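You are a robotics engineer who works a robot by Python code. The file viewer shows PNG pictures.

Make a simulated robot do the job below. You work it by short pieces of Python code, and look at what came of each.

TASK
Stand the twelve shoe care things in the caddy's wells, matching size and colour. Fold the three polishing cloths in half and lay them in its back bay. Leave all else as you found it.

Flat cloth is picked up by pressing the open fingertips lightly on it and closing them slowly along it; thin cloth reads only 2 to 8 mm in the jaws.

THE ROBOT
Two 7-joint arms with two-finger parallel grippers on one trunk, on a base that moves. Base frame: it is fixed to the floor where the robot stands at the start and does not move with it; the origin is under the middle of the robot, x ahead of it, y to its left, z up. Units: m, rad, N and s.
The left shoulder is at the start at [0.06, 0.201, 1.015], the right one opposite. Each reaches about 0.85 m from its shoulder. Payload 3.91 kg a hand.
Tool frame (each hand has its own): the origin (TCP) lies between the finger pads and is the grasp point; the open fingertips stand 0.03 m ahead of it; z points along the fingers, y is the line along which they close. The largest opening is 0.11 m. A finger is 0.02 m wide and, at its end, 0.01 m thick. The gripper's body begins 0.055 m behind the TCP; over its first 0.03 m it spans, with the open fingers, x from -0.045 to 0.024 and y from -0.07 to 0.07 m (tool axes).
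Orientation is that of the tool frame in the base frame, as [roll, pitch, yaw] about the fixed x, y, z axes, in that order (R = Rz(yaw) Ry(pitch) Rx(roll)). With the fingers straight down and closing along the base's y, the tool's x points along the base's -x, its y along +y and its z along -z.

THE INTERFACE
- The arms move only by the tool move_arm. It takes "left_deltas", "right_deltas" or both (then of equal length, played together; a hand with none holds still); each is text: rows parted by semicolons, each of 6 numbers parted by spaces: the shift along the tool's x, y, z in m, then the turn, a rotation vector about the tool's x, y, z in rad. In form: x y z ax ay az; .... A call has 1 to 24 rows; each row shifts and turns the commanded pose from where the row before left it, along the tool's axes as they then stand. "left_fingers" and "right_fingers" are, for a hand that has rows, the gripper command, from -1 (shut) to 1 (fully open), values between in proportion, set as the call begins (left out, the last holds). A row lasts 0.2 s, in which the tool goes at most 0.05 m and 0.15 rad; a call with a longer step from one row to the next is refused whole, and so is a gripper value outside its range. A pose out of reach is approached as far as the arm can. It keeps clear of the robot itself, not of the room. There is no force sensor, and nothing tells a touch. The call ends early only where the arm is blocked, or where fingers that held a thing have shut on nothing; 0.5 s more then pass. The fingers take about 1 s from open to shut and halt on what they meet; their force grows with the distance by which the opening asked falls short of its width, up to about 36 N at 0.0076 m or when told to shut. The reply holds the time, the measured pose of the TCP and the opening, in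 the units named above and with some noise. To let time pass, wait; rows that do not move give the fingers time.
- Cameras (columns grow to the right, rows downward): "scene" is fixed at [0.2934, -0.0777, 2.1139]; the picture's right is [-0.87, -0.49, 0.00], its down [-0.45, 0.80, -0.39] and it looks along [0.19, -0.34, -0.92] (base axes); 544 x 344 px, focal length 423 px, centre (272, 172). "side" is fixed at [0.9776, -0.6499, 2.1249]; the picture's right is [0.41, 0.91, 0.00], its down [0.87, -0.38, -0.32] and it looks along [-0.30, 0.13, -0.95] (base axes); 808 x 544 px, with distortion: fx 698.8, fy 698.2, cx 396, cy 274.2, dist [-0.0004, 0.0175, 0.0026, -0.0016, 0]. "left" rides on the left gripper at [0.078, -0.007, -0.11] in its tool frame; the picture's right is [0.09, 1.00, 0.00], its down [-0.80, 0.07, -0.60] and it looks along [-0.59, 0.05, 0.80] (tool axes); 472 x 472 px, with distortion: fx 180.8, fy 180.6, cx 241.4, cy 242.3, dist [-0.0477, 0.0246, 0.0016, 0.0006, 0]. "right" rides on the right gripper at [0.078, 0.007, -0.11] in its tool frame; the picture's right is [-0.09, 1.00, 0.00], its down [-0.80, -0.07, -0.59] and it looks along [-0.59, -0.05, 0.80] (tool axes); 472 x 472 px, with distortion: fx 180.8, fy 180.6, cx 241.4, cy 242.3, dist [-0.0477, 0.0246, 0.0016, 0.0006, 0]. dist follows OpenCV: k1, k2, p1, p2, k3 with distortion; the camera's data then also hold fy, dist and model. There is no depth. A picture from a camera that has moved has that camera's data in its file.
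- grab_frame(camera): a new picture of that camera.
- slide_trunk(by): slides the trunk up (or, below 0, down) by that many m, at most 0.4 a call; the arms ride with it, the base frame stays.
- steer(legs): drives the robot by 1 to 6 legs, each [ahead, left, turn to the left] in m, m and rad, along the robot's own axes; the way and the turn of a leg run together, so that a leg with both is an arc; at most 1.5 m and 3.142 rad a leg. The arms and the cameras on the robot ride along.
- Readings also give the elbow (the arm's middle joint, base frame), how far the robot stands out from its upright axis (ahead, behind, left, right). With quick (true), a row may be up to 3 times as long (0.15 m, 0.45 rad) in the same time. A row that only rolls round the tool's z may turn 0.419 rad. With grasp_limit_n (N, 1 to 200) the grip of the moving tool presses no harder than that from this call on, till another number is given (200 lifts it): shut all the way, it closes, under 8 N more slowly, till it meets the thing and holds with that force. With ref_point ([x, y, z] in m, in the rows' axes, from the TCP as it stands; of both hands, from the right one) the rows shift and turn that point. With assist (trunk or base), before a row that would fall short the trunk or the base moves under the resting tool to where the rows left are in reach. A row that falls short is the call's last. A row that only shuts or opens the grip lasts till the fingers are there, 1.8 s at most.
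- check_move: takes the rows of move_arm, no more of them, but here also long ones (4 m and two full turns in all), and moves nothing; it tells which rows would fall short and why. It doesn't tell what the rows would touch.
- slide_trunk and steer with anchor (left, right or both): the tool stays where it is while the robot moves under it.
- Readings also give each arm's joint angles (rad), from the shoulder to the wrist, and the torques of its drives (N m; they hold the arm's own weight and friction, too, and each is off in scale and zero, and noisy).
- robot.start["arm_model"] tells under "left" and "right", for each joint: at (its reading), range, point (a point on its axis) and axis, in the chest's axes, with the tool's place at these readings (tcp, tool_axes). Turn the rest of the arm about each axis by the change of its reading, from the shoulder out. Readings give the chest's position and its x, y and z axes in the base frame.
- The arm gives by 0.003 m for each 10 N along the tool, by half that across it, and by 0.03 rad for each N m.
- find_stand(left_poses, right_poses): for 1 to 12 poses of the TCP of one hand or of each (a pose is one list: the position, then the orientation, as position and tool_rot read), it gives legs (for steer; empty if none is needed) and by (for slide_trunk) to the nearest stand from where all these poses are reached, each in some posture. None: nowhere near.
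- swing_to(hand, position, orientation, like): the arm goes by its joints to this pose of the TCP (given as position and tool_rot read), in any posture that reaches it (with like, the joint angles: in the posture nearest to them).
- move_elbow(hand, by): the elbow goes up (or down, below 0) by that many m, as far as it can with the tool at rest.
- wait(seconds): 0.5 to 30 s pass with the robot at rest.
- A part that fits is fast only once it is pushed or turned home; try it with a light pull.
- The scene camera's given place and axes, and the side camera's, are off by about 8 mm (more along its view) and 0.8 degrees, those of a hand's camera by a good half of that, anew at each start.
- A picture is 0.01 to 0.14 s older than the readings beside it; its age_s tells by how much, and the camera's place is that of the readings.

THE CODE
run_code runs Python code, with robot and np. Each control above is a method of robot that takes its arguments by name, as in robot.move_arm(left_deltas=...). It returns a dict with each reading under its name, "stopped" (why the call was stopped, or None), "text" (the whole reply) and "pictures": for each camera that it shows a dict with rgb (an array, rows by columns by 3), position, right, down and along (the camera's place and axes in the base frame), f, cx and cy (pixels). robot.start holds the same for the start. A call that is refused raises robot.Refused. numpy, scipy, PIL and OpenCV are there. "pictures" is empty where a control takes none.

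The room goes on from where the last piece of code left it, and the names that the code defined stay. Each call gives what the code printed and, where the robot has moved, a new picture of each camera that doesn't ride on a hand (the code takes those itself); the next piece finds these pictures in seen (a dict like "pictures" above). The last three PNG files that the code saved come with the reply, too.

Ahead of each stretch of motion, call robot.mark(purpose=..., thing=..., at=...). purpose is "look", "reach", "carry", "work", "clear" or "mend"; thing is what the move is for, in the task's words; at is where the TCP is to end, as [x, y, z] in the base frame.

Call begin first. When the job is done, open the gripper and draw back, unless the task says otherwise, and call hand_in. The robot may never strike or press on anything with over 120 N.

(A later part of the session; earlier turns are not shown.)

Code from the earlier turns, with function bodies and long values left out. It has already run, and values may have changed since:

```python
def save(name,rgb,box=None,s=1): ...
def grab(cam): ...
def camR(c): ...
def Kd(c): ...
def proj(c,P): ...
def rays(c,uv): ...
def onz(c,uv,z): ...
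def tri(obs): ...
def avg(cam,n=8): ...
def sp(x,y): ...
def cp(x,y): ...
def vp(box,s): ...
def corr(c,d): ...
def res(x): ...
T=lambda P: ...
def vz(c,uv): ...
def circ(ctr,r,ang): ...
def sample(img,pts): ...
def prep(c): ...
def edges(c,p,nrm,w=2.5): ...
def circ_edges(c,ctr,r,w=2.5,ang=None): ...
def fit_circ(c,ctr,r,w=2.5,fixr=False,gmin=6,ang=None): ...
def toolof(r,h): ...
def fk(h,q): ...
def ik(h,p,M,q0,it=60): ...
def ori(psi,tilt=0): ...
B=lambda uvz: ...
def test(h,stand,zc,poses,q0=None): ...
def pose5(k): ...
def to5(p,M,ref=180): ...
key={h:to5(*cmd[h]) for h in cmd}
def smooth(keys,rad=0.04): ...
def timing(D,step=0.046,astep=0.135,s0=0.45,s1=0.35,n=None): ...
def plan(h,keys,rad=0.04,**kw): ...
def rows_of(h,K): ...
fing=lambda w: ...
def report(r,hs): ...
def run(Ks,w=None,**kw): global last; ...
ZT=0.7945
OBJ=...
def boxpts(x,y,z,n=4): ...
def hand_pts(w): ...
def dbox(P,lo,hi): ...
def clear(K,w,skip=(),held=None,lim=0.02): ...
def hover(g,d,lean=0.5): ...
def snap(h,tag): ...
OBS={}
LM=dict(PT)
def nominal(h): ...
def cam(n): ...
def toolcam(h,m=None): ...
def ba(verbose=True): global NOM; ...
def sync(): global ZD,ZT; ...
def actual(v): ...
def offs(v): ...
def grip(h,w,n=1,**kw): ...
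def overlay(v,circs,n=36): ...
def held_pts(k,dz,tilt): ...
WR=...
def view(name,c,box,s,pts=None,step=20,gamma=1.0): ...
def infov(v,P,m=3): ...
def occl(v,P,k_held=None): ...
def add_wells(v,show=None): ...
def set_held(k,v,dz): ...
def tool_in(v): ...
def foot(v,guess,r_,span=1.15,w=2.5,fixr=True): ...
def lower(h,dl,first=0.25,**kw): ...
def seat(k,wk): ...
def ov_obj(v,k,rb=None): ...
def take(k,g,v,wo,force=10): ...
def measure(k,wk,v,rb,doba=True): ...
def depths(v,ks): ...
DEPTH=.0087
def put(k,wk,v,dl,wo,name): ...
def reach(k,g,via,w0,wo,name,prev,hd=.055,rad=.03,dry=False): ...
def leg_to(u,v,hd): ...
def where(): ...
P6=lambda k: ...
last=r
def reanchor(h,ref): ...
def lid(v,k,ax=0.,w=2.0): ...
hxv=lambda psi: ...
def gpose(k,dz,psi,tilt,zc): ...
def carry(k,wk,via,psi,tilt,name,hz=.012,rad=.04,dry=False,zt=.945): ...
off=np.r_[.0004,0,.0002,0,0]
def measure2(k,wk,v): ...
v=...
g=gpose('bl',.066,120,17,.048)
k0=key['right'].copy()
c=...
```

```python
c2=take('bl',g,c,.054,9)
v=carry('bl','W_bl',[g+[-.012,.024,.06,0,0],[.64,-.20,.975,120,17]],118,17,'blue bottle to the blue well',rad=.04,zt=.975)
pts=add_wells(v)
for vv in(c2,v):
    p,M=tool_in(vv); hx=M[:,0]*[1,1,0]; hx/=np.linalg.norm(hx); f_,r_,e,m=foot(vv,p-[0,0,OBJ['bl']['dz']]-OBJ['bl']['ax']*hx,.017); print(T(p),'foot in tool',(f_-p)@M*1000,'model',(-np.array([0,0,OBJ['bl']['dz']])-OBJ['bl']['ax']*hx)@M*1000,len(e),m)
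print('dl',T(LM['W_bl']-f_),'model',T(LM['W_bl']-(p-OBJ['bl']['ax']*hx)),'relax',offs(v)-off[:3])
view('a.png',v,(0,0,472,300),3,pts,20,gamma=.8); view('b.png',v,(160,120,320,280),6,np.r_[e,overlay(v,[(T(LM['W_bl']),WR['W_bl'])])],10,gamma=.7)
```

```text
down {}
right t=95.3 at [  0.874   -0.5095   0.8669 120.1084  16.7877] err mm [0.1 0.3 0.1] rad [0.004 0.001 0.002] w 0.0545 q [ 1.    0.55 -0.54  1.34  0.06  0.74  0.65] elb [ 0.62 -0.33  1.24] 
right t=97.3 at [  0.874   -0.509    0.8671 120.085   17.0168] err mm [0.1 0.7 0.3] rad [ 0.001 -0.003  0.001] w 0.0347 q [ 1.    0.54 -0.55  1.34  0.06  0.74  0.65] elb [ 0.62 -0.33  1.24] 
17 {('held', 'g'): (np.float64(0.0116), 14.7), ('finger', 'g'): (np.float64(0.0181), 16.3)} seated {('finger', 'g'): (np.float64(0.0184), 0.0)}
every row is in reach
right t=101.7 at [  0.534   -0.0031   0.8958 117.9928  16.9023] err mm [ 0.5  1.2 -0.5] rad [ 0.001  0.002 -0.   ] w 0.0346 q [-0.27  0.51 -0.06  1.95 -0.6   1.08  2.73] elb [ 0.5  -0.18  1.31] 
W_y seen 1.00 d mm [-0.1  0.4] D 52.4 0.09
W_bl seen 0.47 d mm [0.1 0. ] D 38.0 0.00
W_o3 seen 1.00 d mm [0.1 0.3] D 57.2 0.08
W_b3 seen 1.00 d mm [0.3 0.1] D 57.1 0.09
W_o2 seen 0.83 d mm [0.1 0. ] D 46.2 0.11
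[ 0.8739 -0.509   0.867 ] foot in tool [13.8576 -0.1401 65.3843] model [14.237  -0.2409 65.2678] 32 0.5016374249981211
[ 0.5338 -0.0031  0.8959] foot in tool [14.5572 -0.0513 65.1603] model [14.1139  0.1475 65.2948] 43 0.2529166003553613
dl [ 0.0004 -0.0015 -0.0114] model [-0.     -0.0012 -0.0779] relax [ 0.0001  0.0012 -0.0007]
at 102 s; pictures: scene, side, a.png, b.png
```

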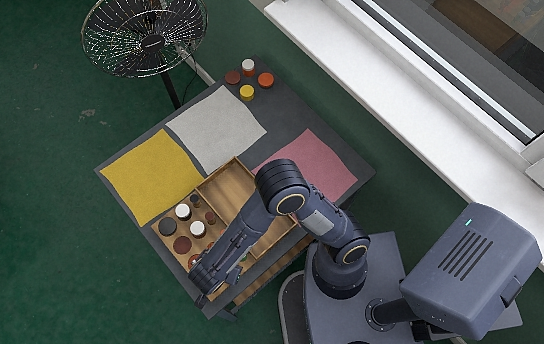

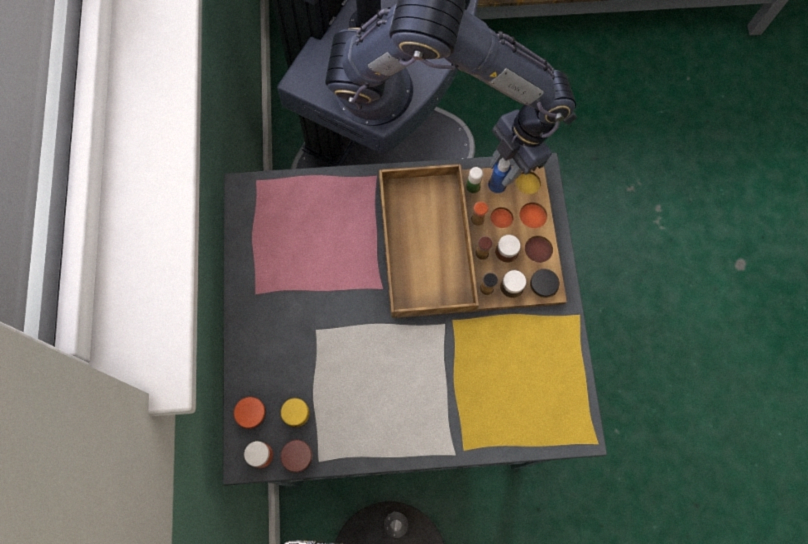

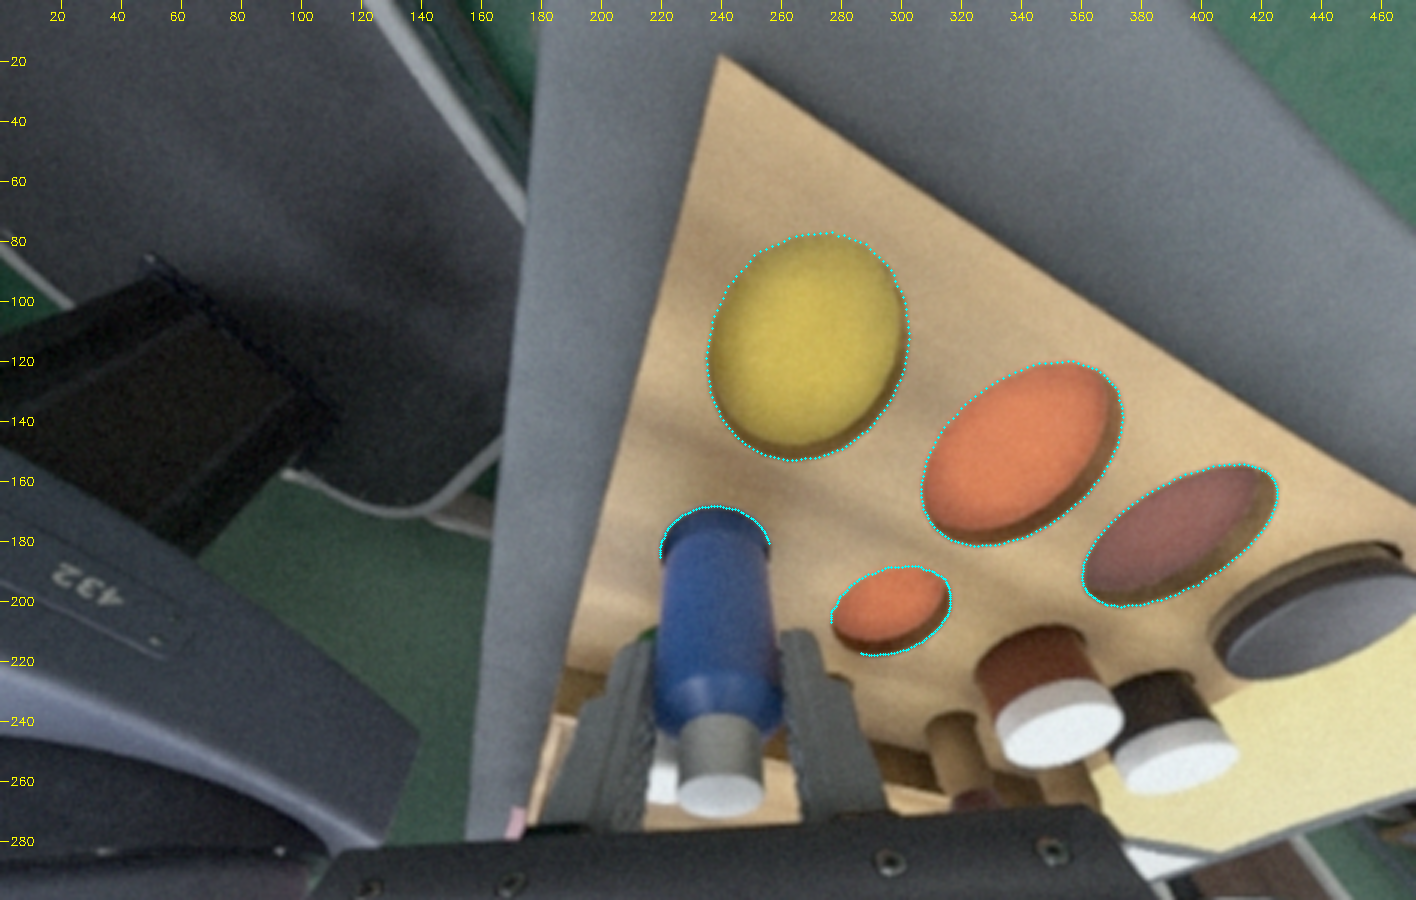

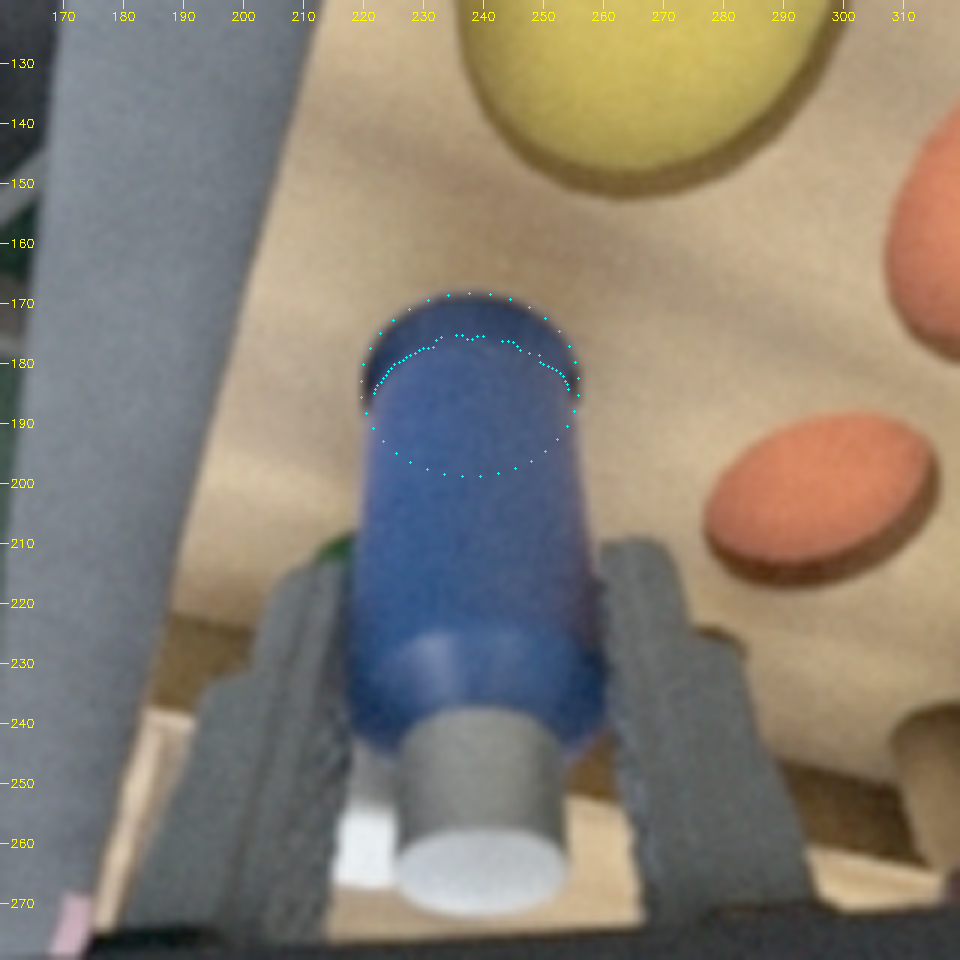

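```python
put('bl','W_bl',v,[.0003,-.0005,-.0198],.047,'blue bottle')
g=gpose('ty',.0445,148,12,.024); k0=key['right'].copy()
c=reach('ty',g,[k0+[-.007,.014,.09,0,0],[.66,-.15,.96,128,15],[.93,-.41,.925,147,12]],.047,.066,'yellow round piece (shoe care thing)','bl',hd=.045,rad=.035)
```

```text
right t=102.8 at [  0.5346  -0.0039   0.8762 117.9928  16.9023] err mm [ 0.9  0.8 -0.3] rad [ 0.001  0.002 -0.   ] w 0.0346 q [-0.24  0.55 -0.05  1.97 -0.63  1.02  2.76] elb [ 0.51 -0.17  1.3 ] 
push mm [ 0.4 -0.3  0.2]
right t=103.6 at [  0.5343  -0.0038   0.8767 117.9591  17.0168] err mm [0.5 0.9 0.2] rad [-0.002  0.003 -0.001] w 0.0465 q [-0.24  0.55 -0.05  1.97 -0.63  1.03  2.76] elb [ 0.51 -0.17  1.3 ] 
17 {('finger', 'g'): (np.float64(0.0178), 0.0)} {} {('finger', 'to'): (np.float64(0.0138), 1.0)}
every row is in reach
right t=108.2 at [  0.9598  -0.4314   0.8901 147.9802  11.9748] err mm [0.2 1.  0.3] rad [-0.     0.001 -0.   ] w 0.0657 q [ 1.03  0.66 -0.35  0.96  0.06  1.    0.3 ] elb [ 0.64 -0.33  1.2 ] 
[0.0002 0.0011 0.0003]
at 108 s; pictures: scene, side, in.png, a.png
```

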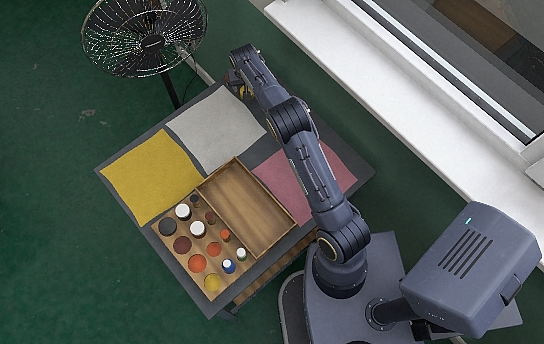

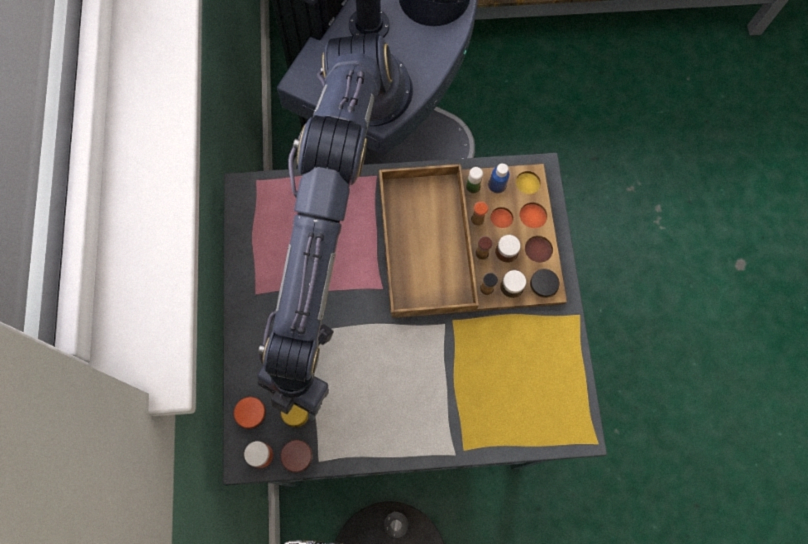

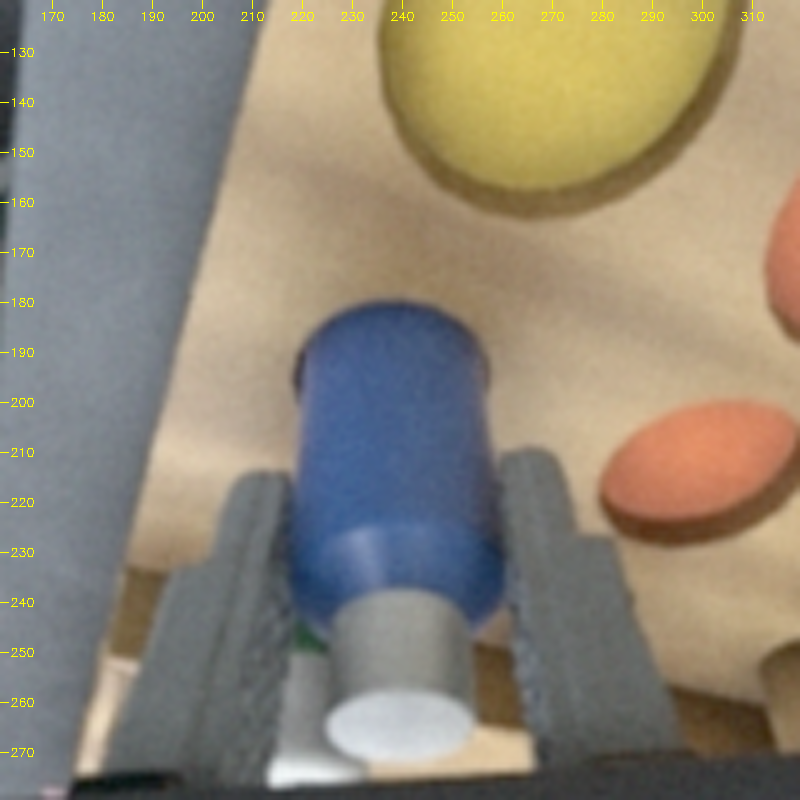

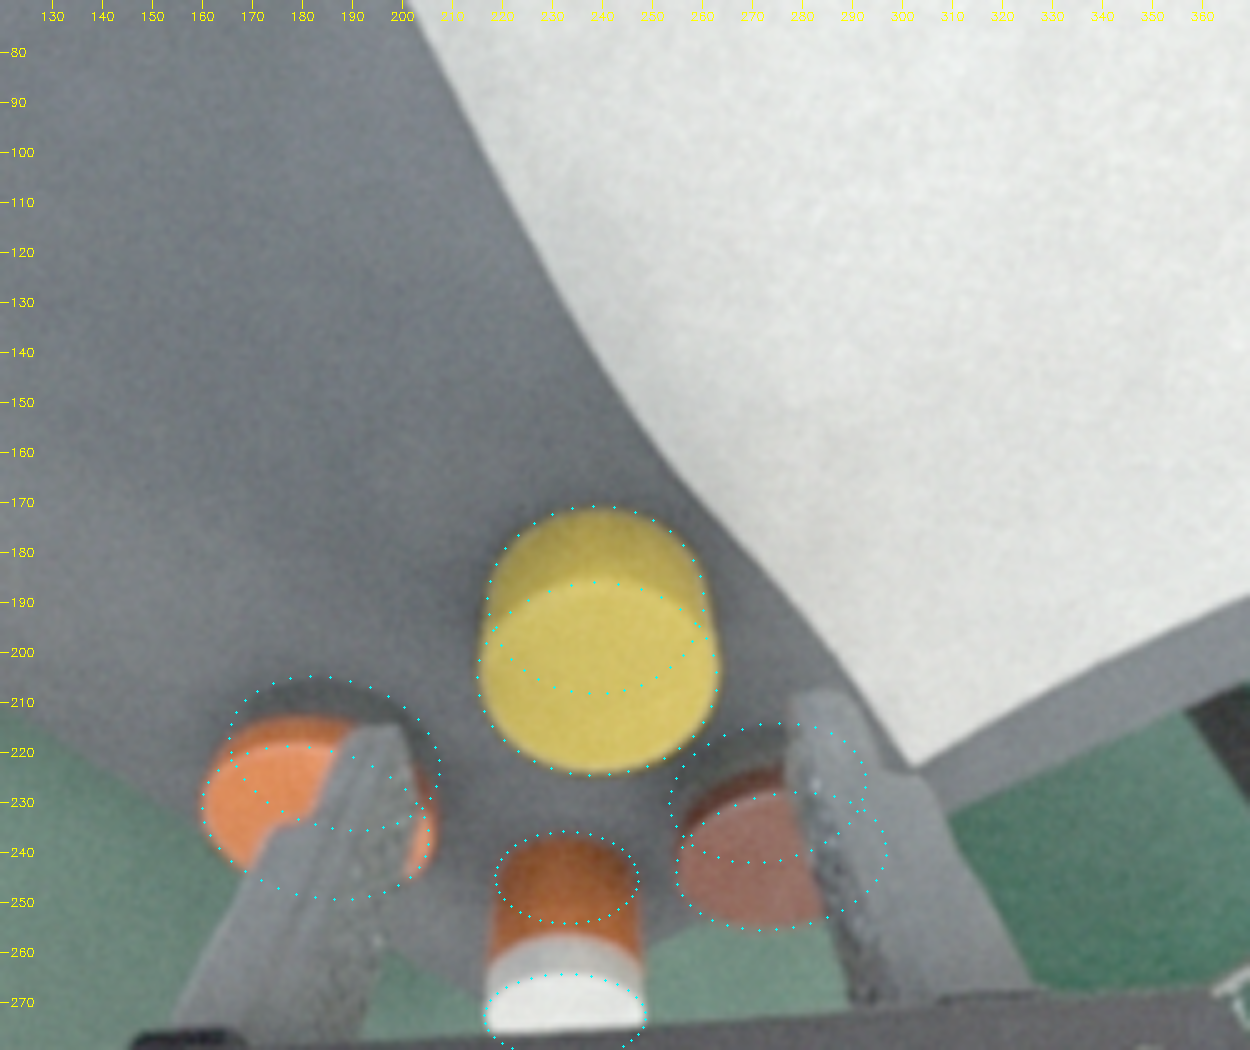

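```python
c2=take('ty',g,c,.066,7)
for psi in(135,125,115): print(psi,clear(np.r_[T(LM['W_y'])[:2]+OBJ['ty']['ax']*hxv(psi),ZD-DEPTH+.0445,psi,12],.06,['ty'],lim=.03))
v=carry('ty','W_y',[g+[-.015,.01,.07,0,0],[.72,-.12,.96,136,12],[.60,.04,.955,128,12]],125,12,'yellow round piece to the yellow well',rad=.045,zt=.95)
dl=measure2('ty','W_y',v)
```

```text
down {('finger', 'to'): (np.float64(0.0138), 1.0)}
right t=109.2 at [  0.9677  -0.4382   0.8459 147.9326  11.9175] err mm [-0.3  0.3  0.7] rad [ 0.001  0.001 -0.001] w 0.0657 q [ 1.07  0.75 -0.34  0.93  0.08  0.94  0.29] elb [ 0.66 -0.33  1.18] 
right t=110.7 at [  0.9682  -0.4385   0.8458 147.8896  12.0894] err mm [0.2 0.1 0.6] rad [ 0.    -0.002 -0.002] w 0.0485 q [ 1.07  0.75 -0.34  0.93  0.08  0.94  0.29] elb [ 0.66 -0.33  1.18] 
135 {('finger', 'bl'): (np.float64(0.0175), 0.0), ('body', 'bl'): (np.float64(0.0276), 0.0)}
125 {('finger', 'bl'): (np.float64(0.0242), 0.0), ('body', 'bl'): (np.float64(0.0271), 0.0)}
115 {('finger', 'bl'): (np.float64(0.0299), 0.0), ('body', 'bl'): (np.float64(0.0271), 0.0)}
19 {('finger', 'to'): (np.float64(0.0191), 0.0), ('held', 'bl'): (np.float64(0.0191), 16.7)} seated {}
every row is in reach
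right t=115.7 at [  0.5335   0.0604   0.8746 125.2528  12.0894] err mm [ 0.4  1.1 -0.4] rad [-0.003  0.002  0.004] w 0.0484 q [-0.39  0.65 -0.2   1.8  -0.48  0.96  2.52] elb [ 0.48 -0.13  1.29] 
W_y seen 0.42 d mm [-0.1  0.3] D 52.4 0.17
W_o3 seen 0.45 d mm [-0.   0.4] D 57.0 0.11
W_b3 seen 0.98 d mm [0.1 0.2] D 56.8 0.10
tcp [ 0.9681 -0.4384  0.8457] lid in tool mm [ 0.1 -0.  15.9] D 49.8 71 0.2
tcp [0.5334 0.0605 0.8746] lid in tool mm [-0.1 -0.7 16. ] D 48.9 69 0.22
shift [-0.0001  0.0003  0.    ] dl [ 0.0009 -0.0014 -0.0197] relax [-0.      0.0009 -0.    ]
cmd [ 0.0009 -0.0005 -0.0197]
at 116 s; pictures: scene, side, a.png, b.png
```

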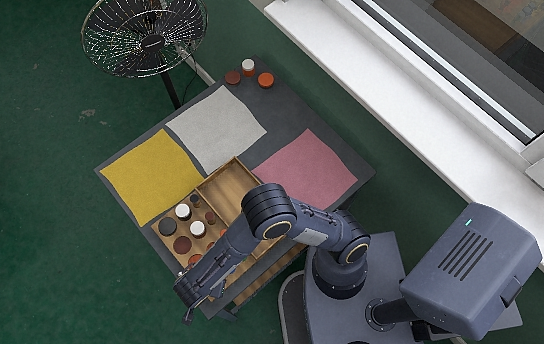

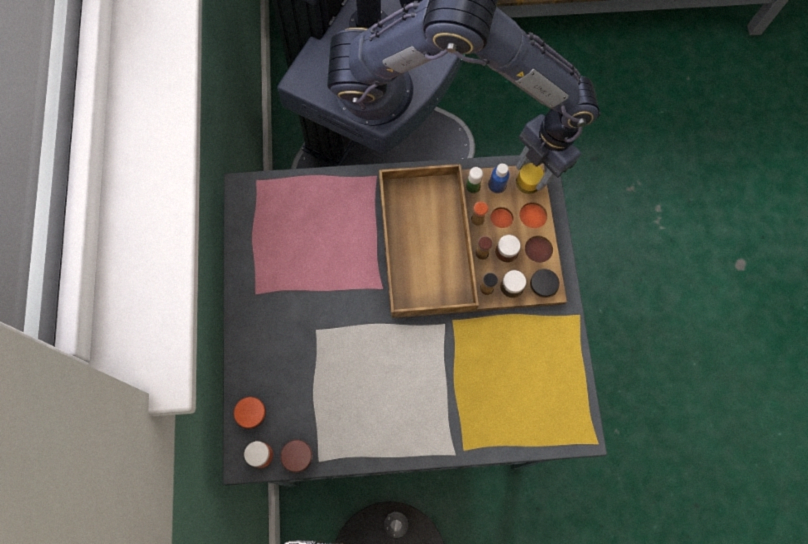

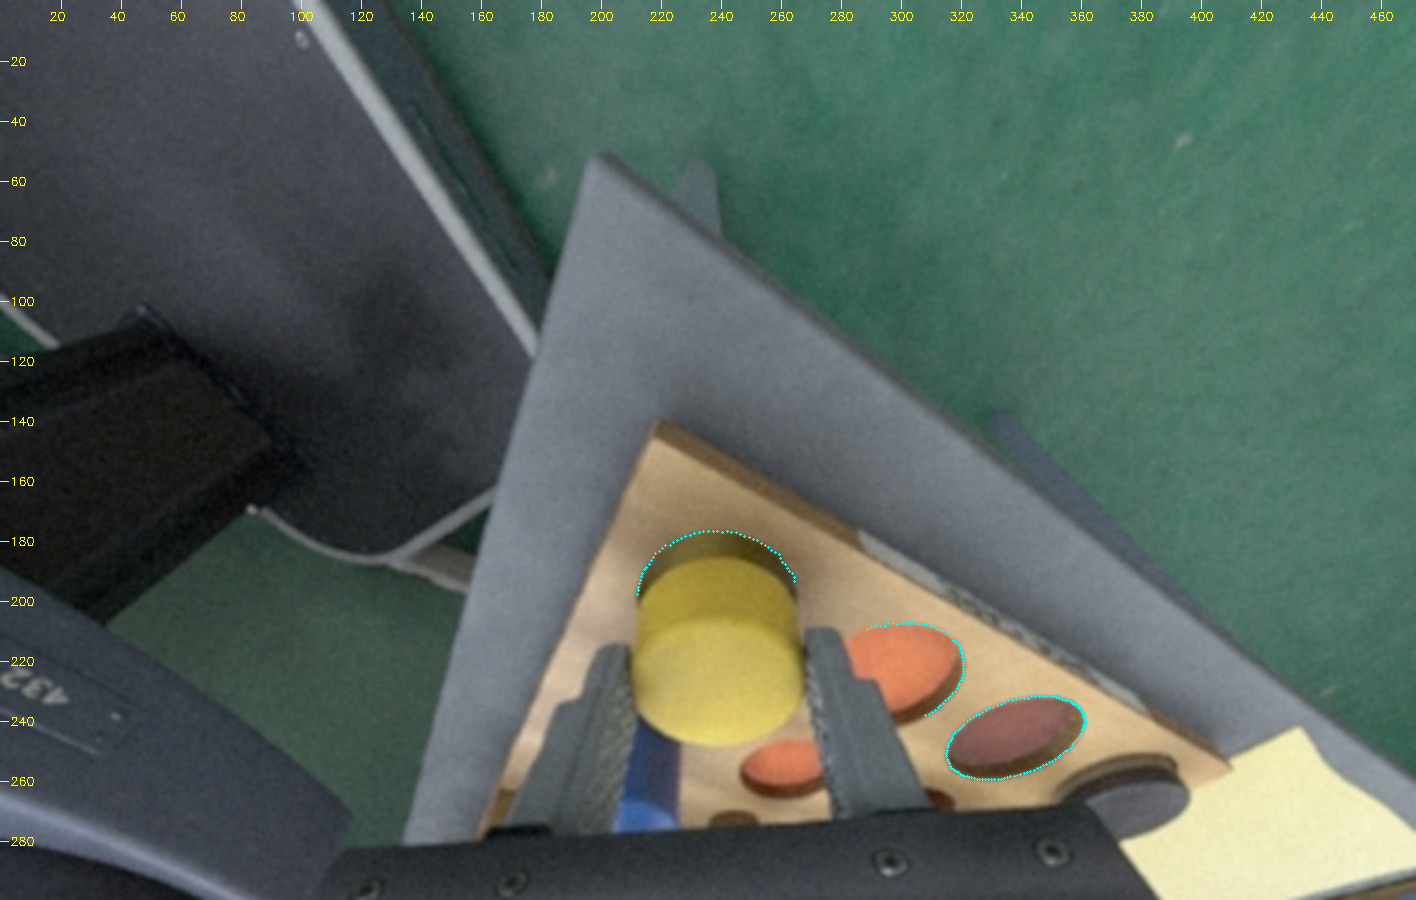

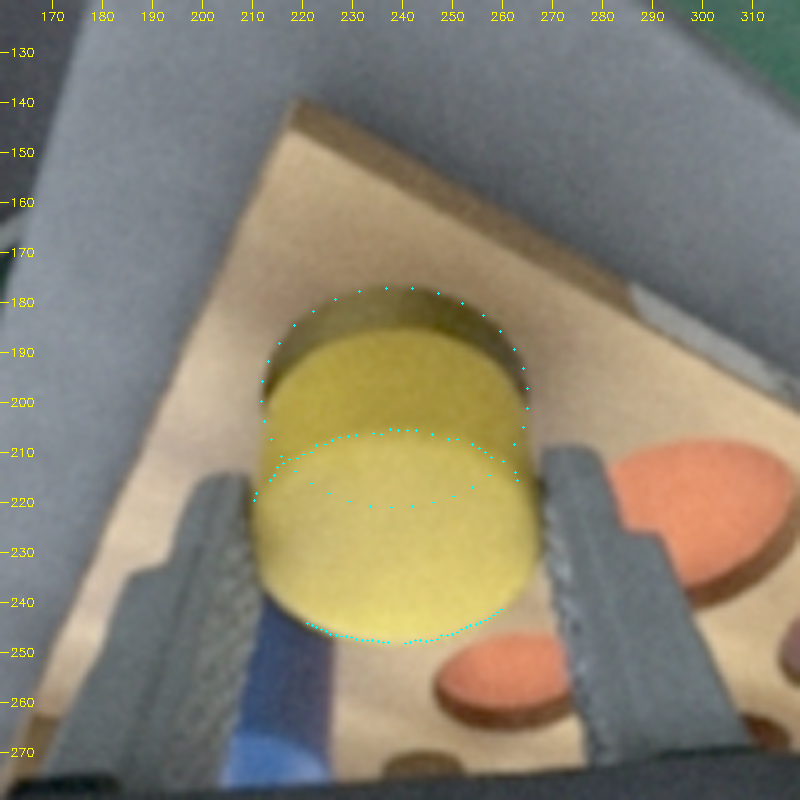

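```python
put('ty','W_y',v,[.0006,-.0007,-.0199],.06,'yellow round piece')
for psi,tl in((130,20),(140,20),(150,20),(160,22)):
    g=gpose('to',.044,psi,tl,.021); print(psi,clear(np.array([hover(g,.04,1),g]),.07,['to'],lim=.04))
for psi in(110,120,130,140): print(psi,clear(np.r_[T(LM['W_o3'])[:2]+OBJ['to']['ax']*hxv(psi),ZD-DEPTH+.044,psi,20],.065,['to'],lim=.03))
```

```text
right t=117.0 at [  0.5347   0.059    0.8548 124.7661  12.0894] err mm [ 1.   0.3 -0.3] rad [ 0.001 -0.004 -0.004] w 0.0484 q [-0.38  0.7  -0.22  1.82 -0.49  0.9   2.54] elb [ 0.48 -0.12  1.29] 
push mm [ 0.6 -0.8  0.1]
right t=117.8 at [  0.5341   0.0592   0.8552 124.7661  12.0894] err mm [0.4 0.5 0.1] rad [ 0.001 -0.004 -0.004] w 0.0605 q [-0.38  0.7  -0.22  1.82 -0.49  0.91  2.54] elb [ 0.48 -0.12  1.29] 
130 {('finger', 'jo'): (np.float64(0.0137), 1.0)}
140 {('finger', 'jo'): (np.float64(0.019), 1.0), ('wrist', 'sill'): (np.float64(0.0319), 0.0), ('body', 'wall'): (np.float64(0.0398), 1.0)}
150 {('wrist', 'sill'): (np.float64(0.0208), 0.0), ('finger', 'jo'): (np.float64(0.0259), 1.0), ('body', 'wall'): (np.float64(0.0335), 1.0), ('finger', 'wall'): (np.float64(0.0367), 1.0), ('finger', 'wall2'): (np.float64(0.0379), 1.0)}
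160 {('finger', 'wall'): (np.float64(0.0337), 1.0), ('body', 'wall'): (np.float64(0.0297), 1.0), ('wrist', 'sill'): (np.float64(0.0148), 0.0), ('finger', 'wall2'): (np.float64(0.0353), 1.0), ('finger', 'jo'): (np.float64(0.0336), 1.0), ('body', 'wall2'): (np.float64(0.0359), 1.0)}
110 {('finger', 'ty'): (np.float64(0.0042), 0.0)}
120 {('finger', 'ty'): (np.float64(0.0057), 0.0)}
130 {('finger', 'ty'): (np.float64(0.0102), 0.0)}
140 {('finger', 'ty'): (np.float64(0.0158), 0.0), ('body', 'bl'): (np.float64(0.026), 0.0)}
at 118 s; pictures: scene, side, in.png
```

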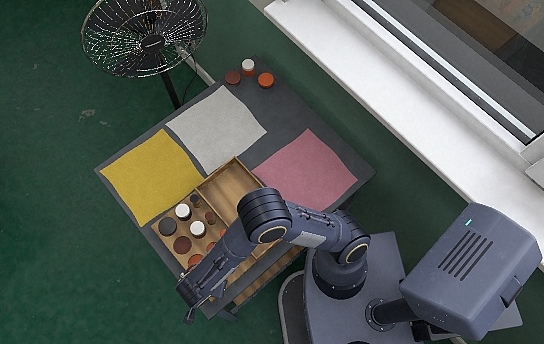

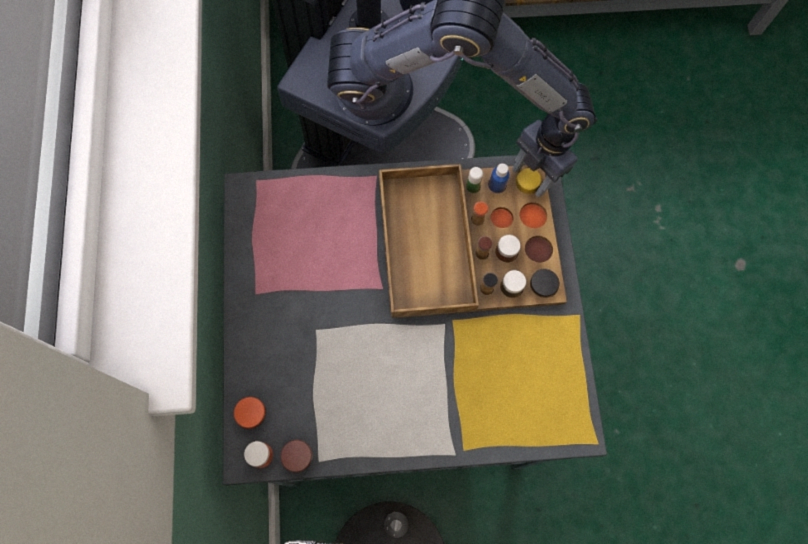

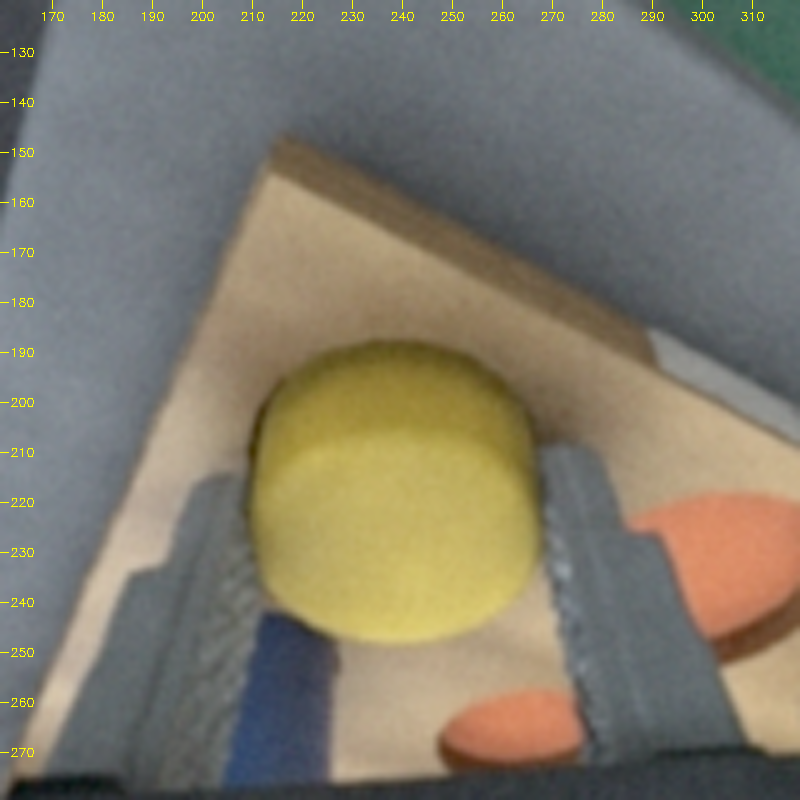

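```python
g=gpose('to',.044,140,20,.021); k0=key['right'].copy()
c=reach('to',g,[k0+[0,.008,.09,0,0],[.68,-.07,.945,131,15],[.91,-.47,.92,140,20]],.06,.07,'orange polish tin (shoe care thing)','ty',hd=.042,rad=.035)
```

```text
19 {} {('finger', 'bl'): (np.float64(0.0172), 0.7)} {('finger', 'jo'): (np.float64(0.019), 1.0)}
every row is in reach
right t=122.5 at [  0.9482  -0.5086   0.8862 140.0523  20.1108] err mm [ 0.8 -0.7 -0.1] rad [-0.    -0.002  0.001] w 0.0705 q [ 1.13  0.63 -0.37  1.06  0.04  0.8   0.34] elb [ 0.63 -0.35  1.21] 
[ 0.0008 -0.0007 -0.0001]
at 123 s; pictures: scene, side, a.png
```

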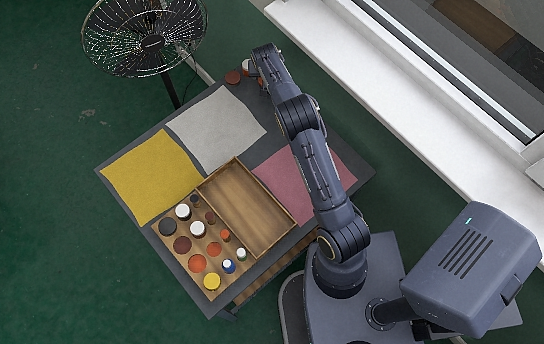

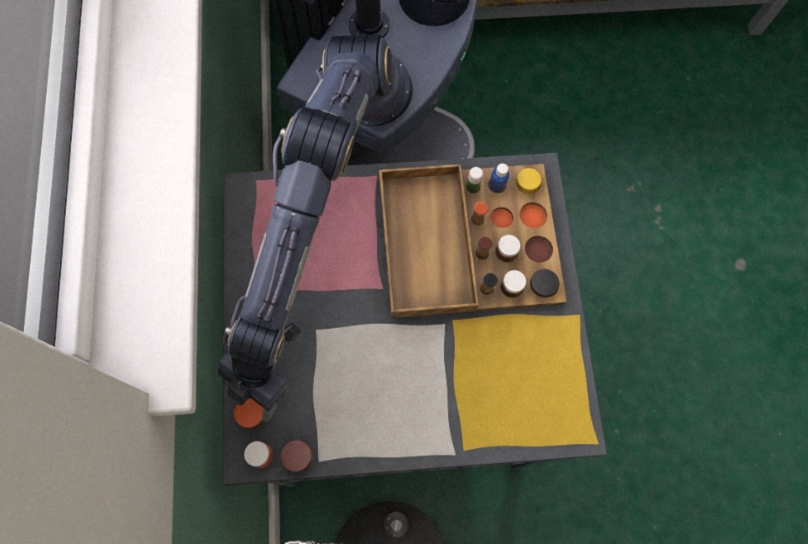

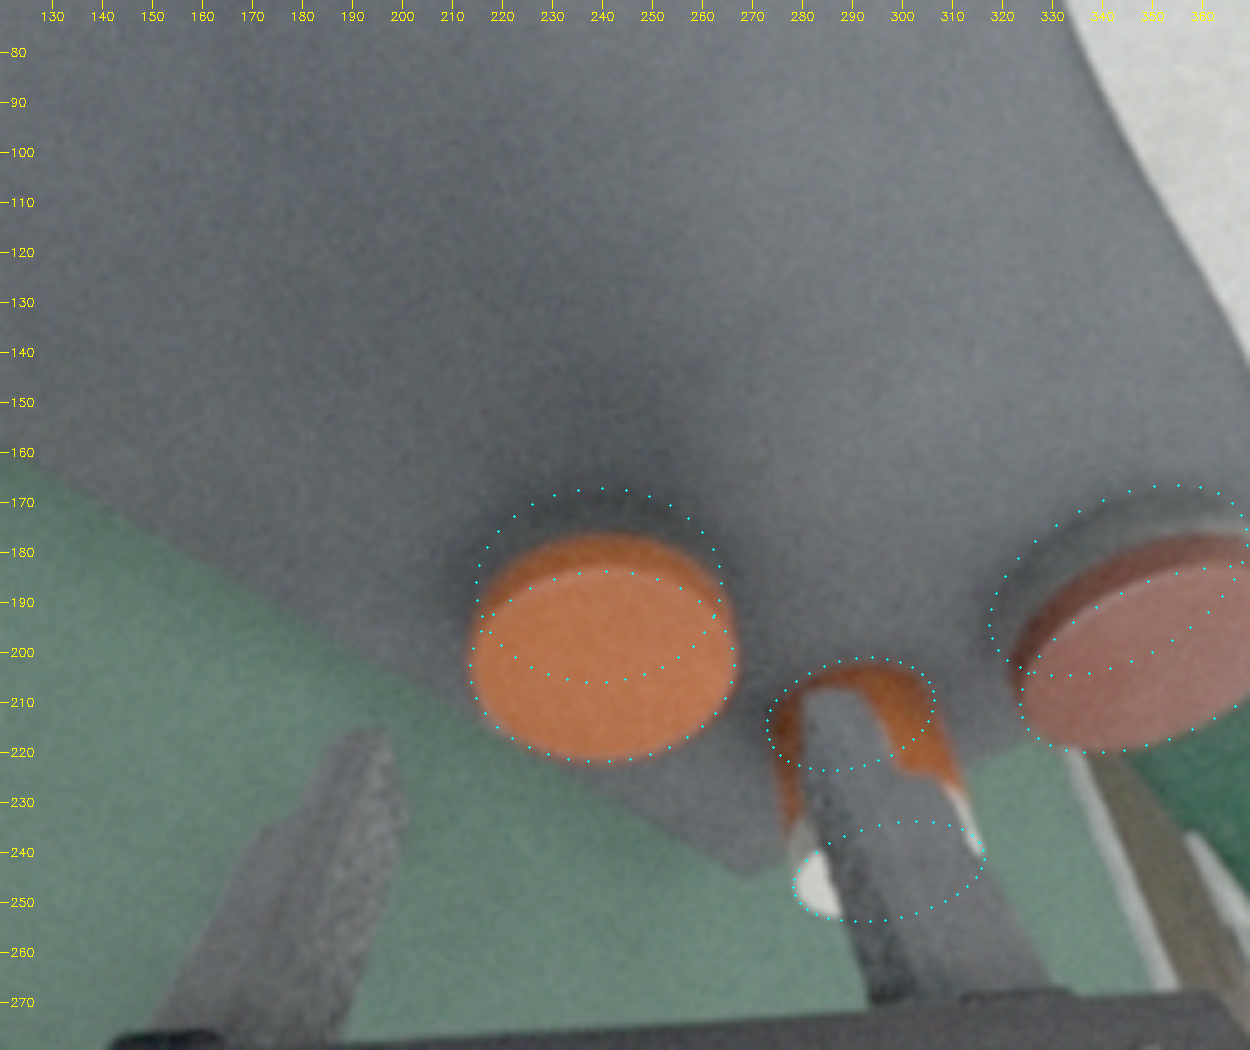

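```python
off=np.r_[.0004,.0002,.0002,0,0]
def take(k,g,v,wo,force=10):
    o_=.3*np.r_[offs(v),0,0]+.7*off; print('down',clear(np.array([key['right']+o_,g]),wo,[k]))
    run({'right':plan('right',[g-o_],step=.03)})
    r=grip('right',0.0,grasp_limit_n=force)
    c2=snap('right','held_'+k); OBJ[k]['H']=OBJ[k]['top']-ZT; OBJ[k]['dz']=tool_in(c2)[0][2]-ZT; OBJ[k]['cheld']=c2
    assert abs(r['right_gripper_width']-2*OBJ[k]['r'])<.005, 'width'
    return c2
c2=take('to',g,c,.07,12)
v=carry('to','W_o3',[g+[-.018,.02,.06,0,0],[.73,-.14,.95,140,20]],140,20,'orange polish tin to the large orange well',rad=.045,zt=.95)
dl=measure2('to','W_o3',v)
```

```text
down {('finger', 'jo'): (np.float64(0.019), 1.0)}
right t=123.6 at [  0.9594  -0.5175   0.8451 140.0523  20.1108] err mm [0.3 0.2 0.8] rad [-0.    -0.002  0.001] w 0.0705 q [ 1.17  0.73 -0.35  1.    0.07  0.76  0.33] elb [ 0.65 -0.35  1.18] 
right t=125.6 at [  0.9599  -0.518    0.8452 140.013   19.8243] err mm [ 0.8 -0.3  0.9] rad [0.002 0.003 0.   ] w 0.055 q [ 1.17  0.74 -0.35  0.98  0.07  0.78  0.33] elb [ 0.65 -0.35  1.18] 
19 {} seated {('finger', 'ty'): (np.float64(0.0169), 0.0)}
every row is in reach
right t=130.6 at [  0.6039   0.062    0.8741 140.0522  19.9962] err mm [ 0.8  0.4 -0.3] rad [ 0.001 -0.001  0.001] w 0.055 q [-0.36  0.71 -0.29  1.7  -0.6   1.    2.24] elb [ 0.49 -0.11  1.28] 
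W_o3 seen 0.44 d mm [0.  0.4] D 57.0 0.10
tcp [ 0.9599 -0.5178  0.8452] lid in tool mm [-1.3 -0.3 20.6] D 56.3 56 0.42
tcp [0.6038 0.0621 0.8741] lid in tool mm [-2.  -0.5 20.9] D 56.0 60 0.29
shift [0.     0.0004 0.    ] dl [-0.0003  0.0006 -0.0198] relax [ 0.0003  0.0002 -0.    ]
cmd [-0.      0.0008 -0.0198]
at 131 s; pictures: scene, side, a.png, b.png
```

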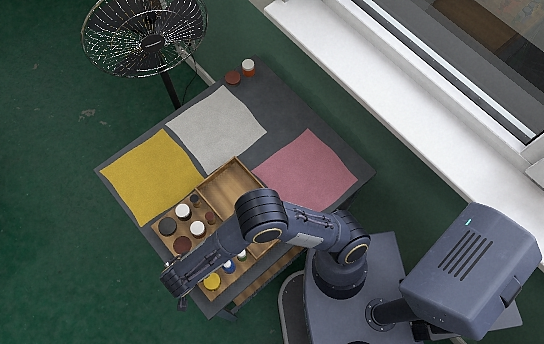

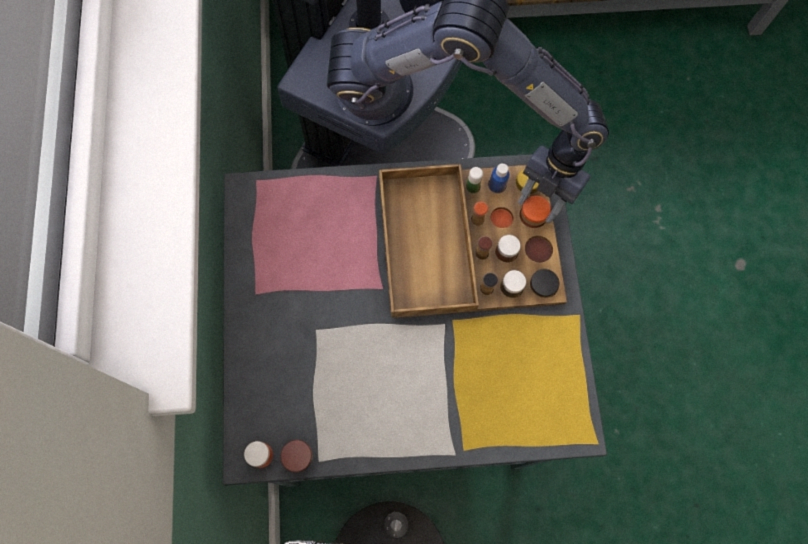

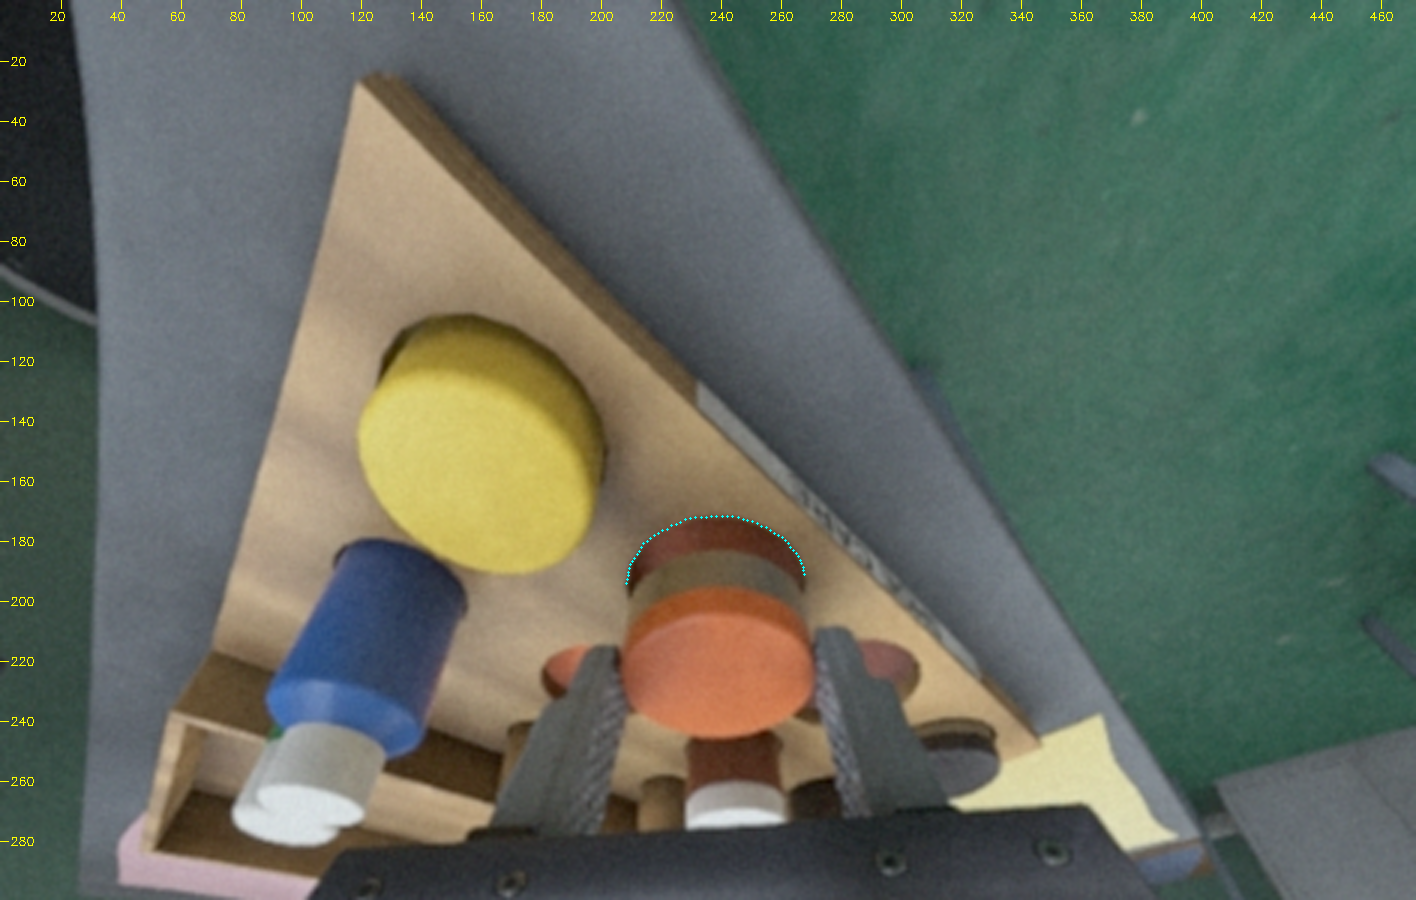

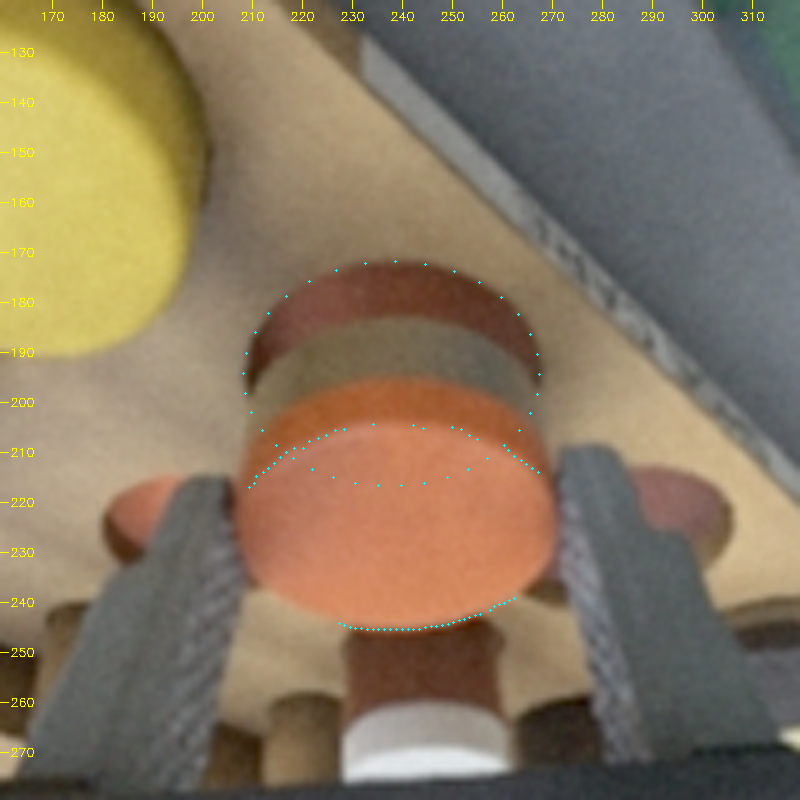

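```python
put('to','W_o3',v,[0,.0006,-.0198],.065,'orange polish tin')
q=np.array(last['right_joint angles'])
for psi,tl in((145,26),(150,28),(150,30)):
    g=gpose('jo',.061,psi,tl,.042); print(psi,tl,clear(np.array([hover(g,.04,1),g]),.058,['jo'],lim=.04))
    test('right',(.165,-.2235,58.02),1.0147,[('jo',g[:3],psi,tl)],[1.3,.8,-.3,.8,0,.8,.3])
for psi in(100,110,120,130,140): print(psi,clear(np.r_[T(LM['W_o2'])[:2]+.0101*hxv(psi),ZD-DEPTH+.061,psi,28],.054,['jo'],lim=.03))
```

```text
right t=131.8 at [  0.6035   0.0624   0.8545 140.029   20.1108] err mm [ 0.4  0.2 -0.1] rad [-0.001 -0.002  0.001] w 0.055 q [-0.35  0.75 -0.3   1.71 -0.61  0.95  2.26] elb [ 0.49 -0.1   1.27] 
push mm [-0.4 -0.2  0.2]
right t=132.5 at [  0.6034   0.0628   0.8545 140.029   20.1108] err mm [ 0.3  0.5 -0.1] rad [-0.001 -0.002  0.001] w 0.065 q [-0.35  0.75 -0.3   1.7  -0.61  0.95  2.26] elb [ 0.49 -0.1   1.27] 
145 26 {('finger', 'tb'): (np.float64(0.0074), 1.0)}
jo     err 0.0000 q [ 1.18  0.91 -0.29  0.61 -0.02  0.88  0.36] sh [ 0.37 -0.28  1.02] elb [ 0.68 -0.35  1.13] wr [ 0.962 -0.449  1.046]
150 28 {('finger', 'tb'): (np.float64(0.0059), 1.0)}
jo     err 0.0000 q [ 1.19  0.86 -0.25  0.7  -0.02  0.78  0.27] sh [ 0.37 -0.28  1.02] elb [ 0.67 -0.36  1.14] wr [ 0.951 -0.453  1.042]
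150 30 {('finger', 'tb'): (np.float64(0.0061), 1.0)}
jo     err 0.0000 q [ 1.18  0.84 -0.27  0.76 -0.03  0.71  0.28] sh [ 0.37 -0.28  1.02] elb [ 0.67 -0.35  1.15] wr [ 0.945 -0.45   1.039]
100 {('finger', 'do'): (np.float64(0.0275), 0.0), ('finger', 'jb'): (np.float64(0.0141), 0.0), ('finger', 'bl'): (np.float64(0.0125), 0.0), ('body', 'bl'): (np.float64(0.0266), 0.0)}
110 {('finger', 'do'): (np.float64(0.0223), 0.0), ('finger', 'to'): (np.float64(0.0275), 0.0), ('finger', 'jb'): (np.float64(0.0129), 0.0), ('finger', 'bl'): (np.float64(0.0094), 0.0), ('body', 'bl'): (np.float64(0.0199), 0.0)}
120 {('finger', 'do'): (np.float64(0.0173), 0.0), ('finger', 'to'): (np.float64(0.0233), 0.0), ('finger', 'jb'): (np.float64(0.0142), 0.0), ('finger', 'bl'): (np.float64(0.0043), 0.0), ('body', 'bl'): (np.float64(0.0136), 0.0)}
130 {('finger', 'do'): (np.float64(0.0123), 0.0), ('finger', 'to'): (np.float64(0.0183), 0.0), ('finger', 'jb'): (np.float64(0.0177), 0.0), ('finger', 'bl'): (np.float64(0.0026), 0.0), ('body', 'bl'): (np.float64(0.0126), 0.0)}
140 {('finger', 'do'): (np.float64(0.0061), 0.0), ('finger', 'g'): (np.float64(0.03), 0.0), ('finger', 'to'): (np.float64(0.0124), 0.0), ('finger', 'jb'): (np.float64(0.0228), 0.0), ('finger', 'bl'): (np.float64(0.0066), 0.0), ('body', 'bl'): (np.float64(0.0126), 0.0)}
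at 133 s; pictures: scene, side, in.png
```

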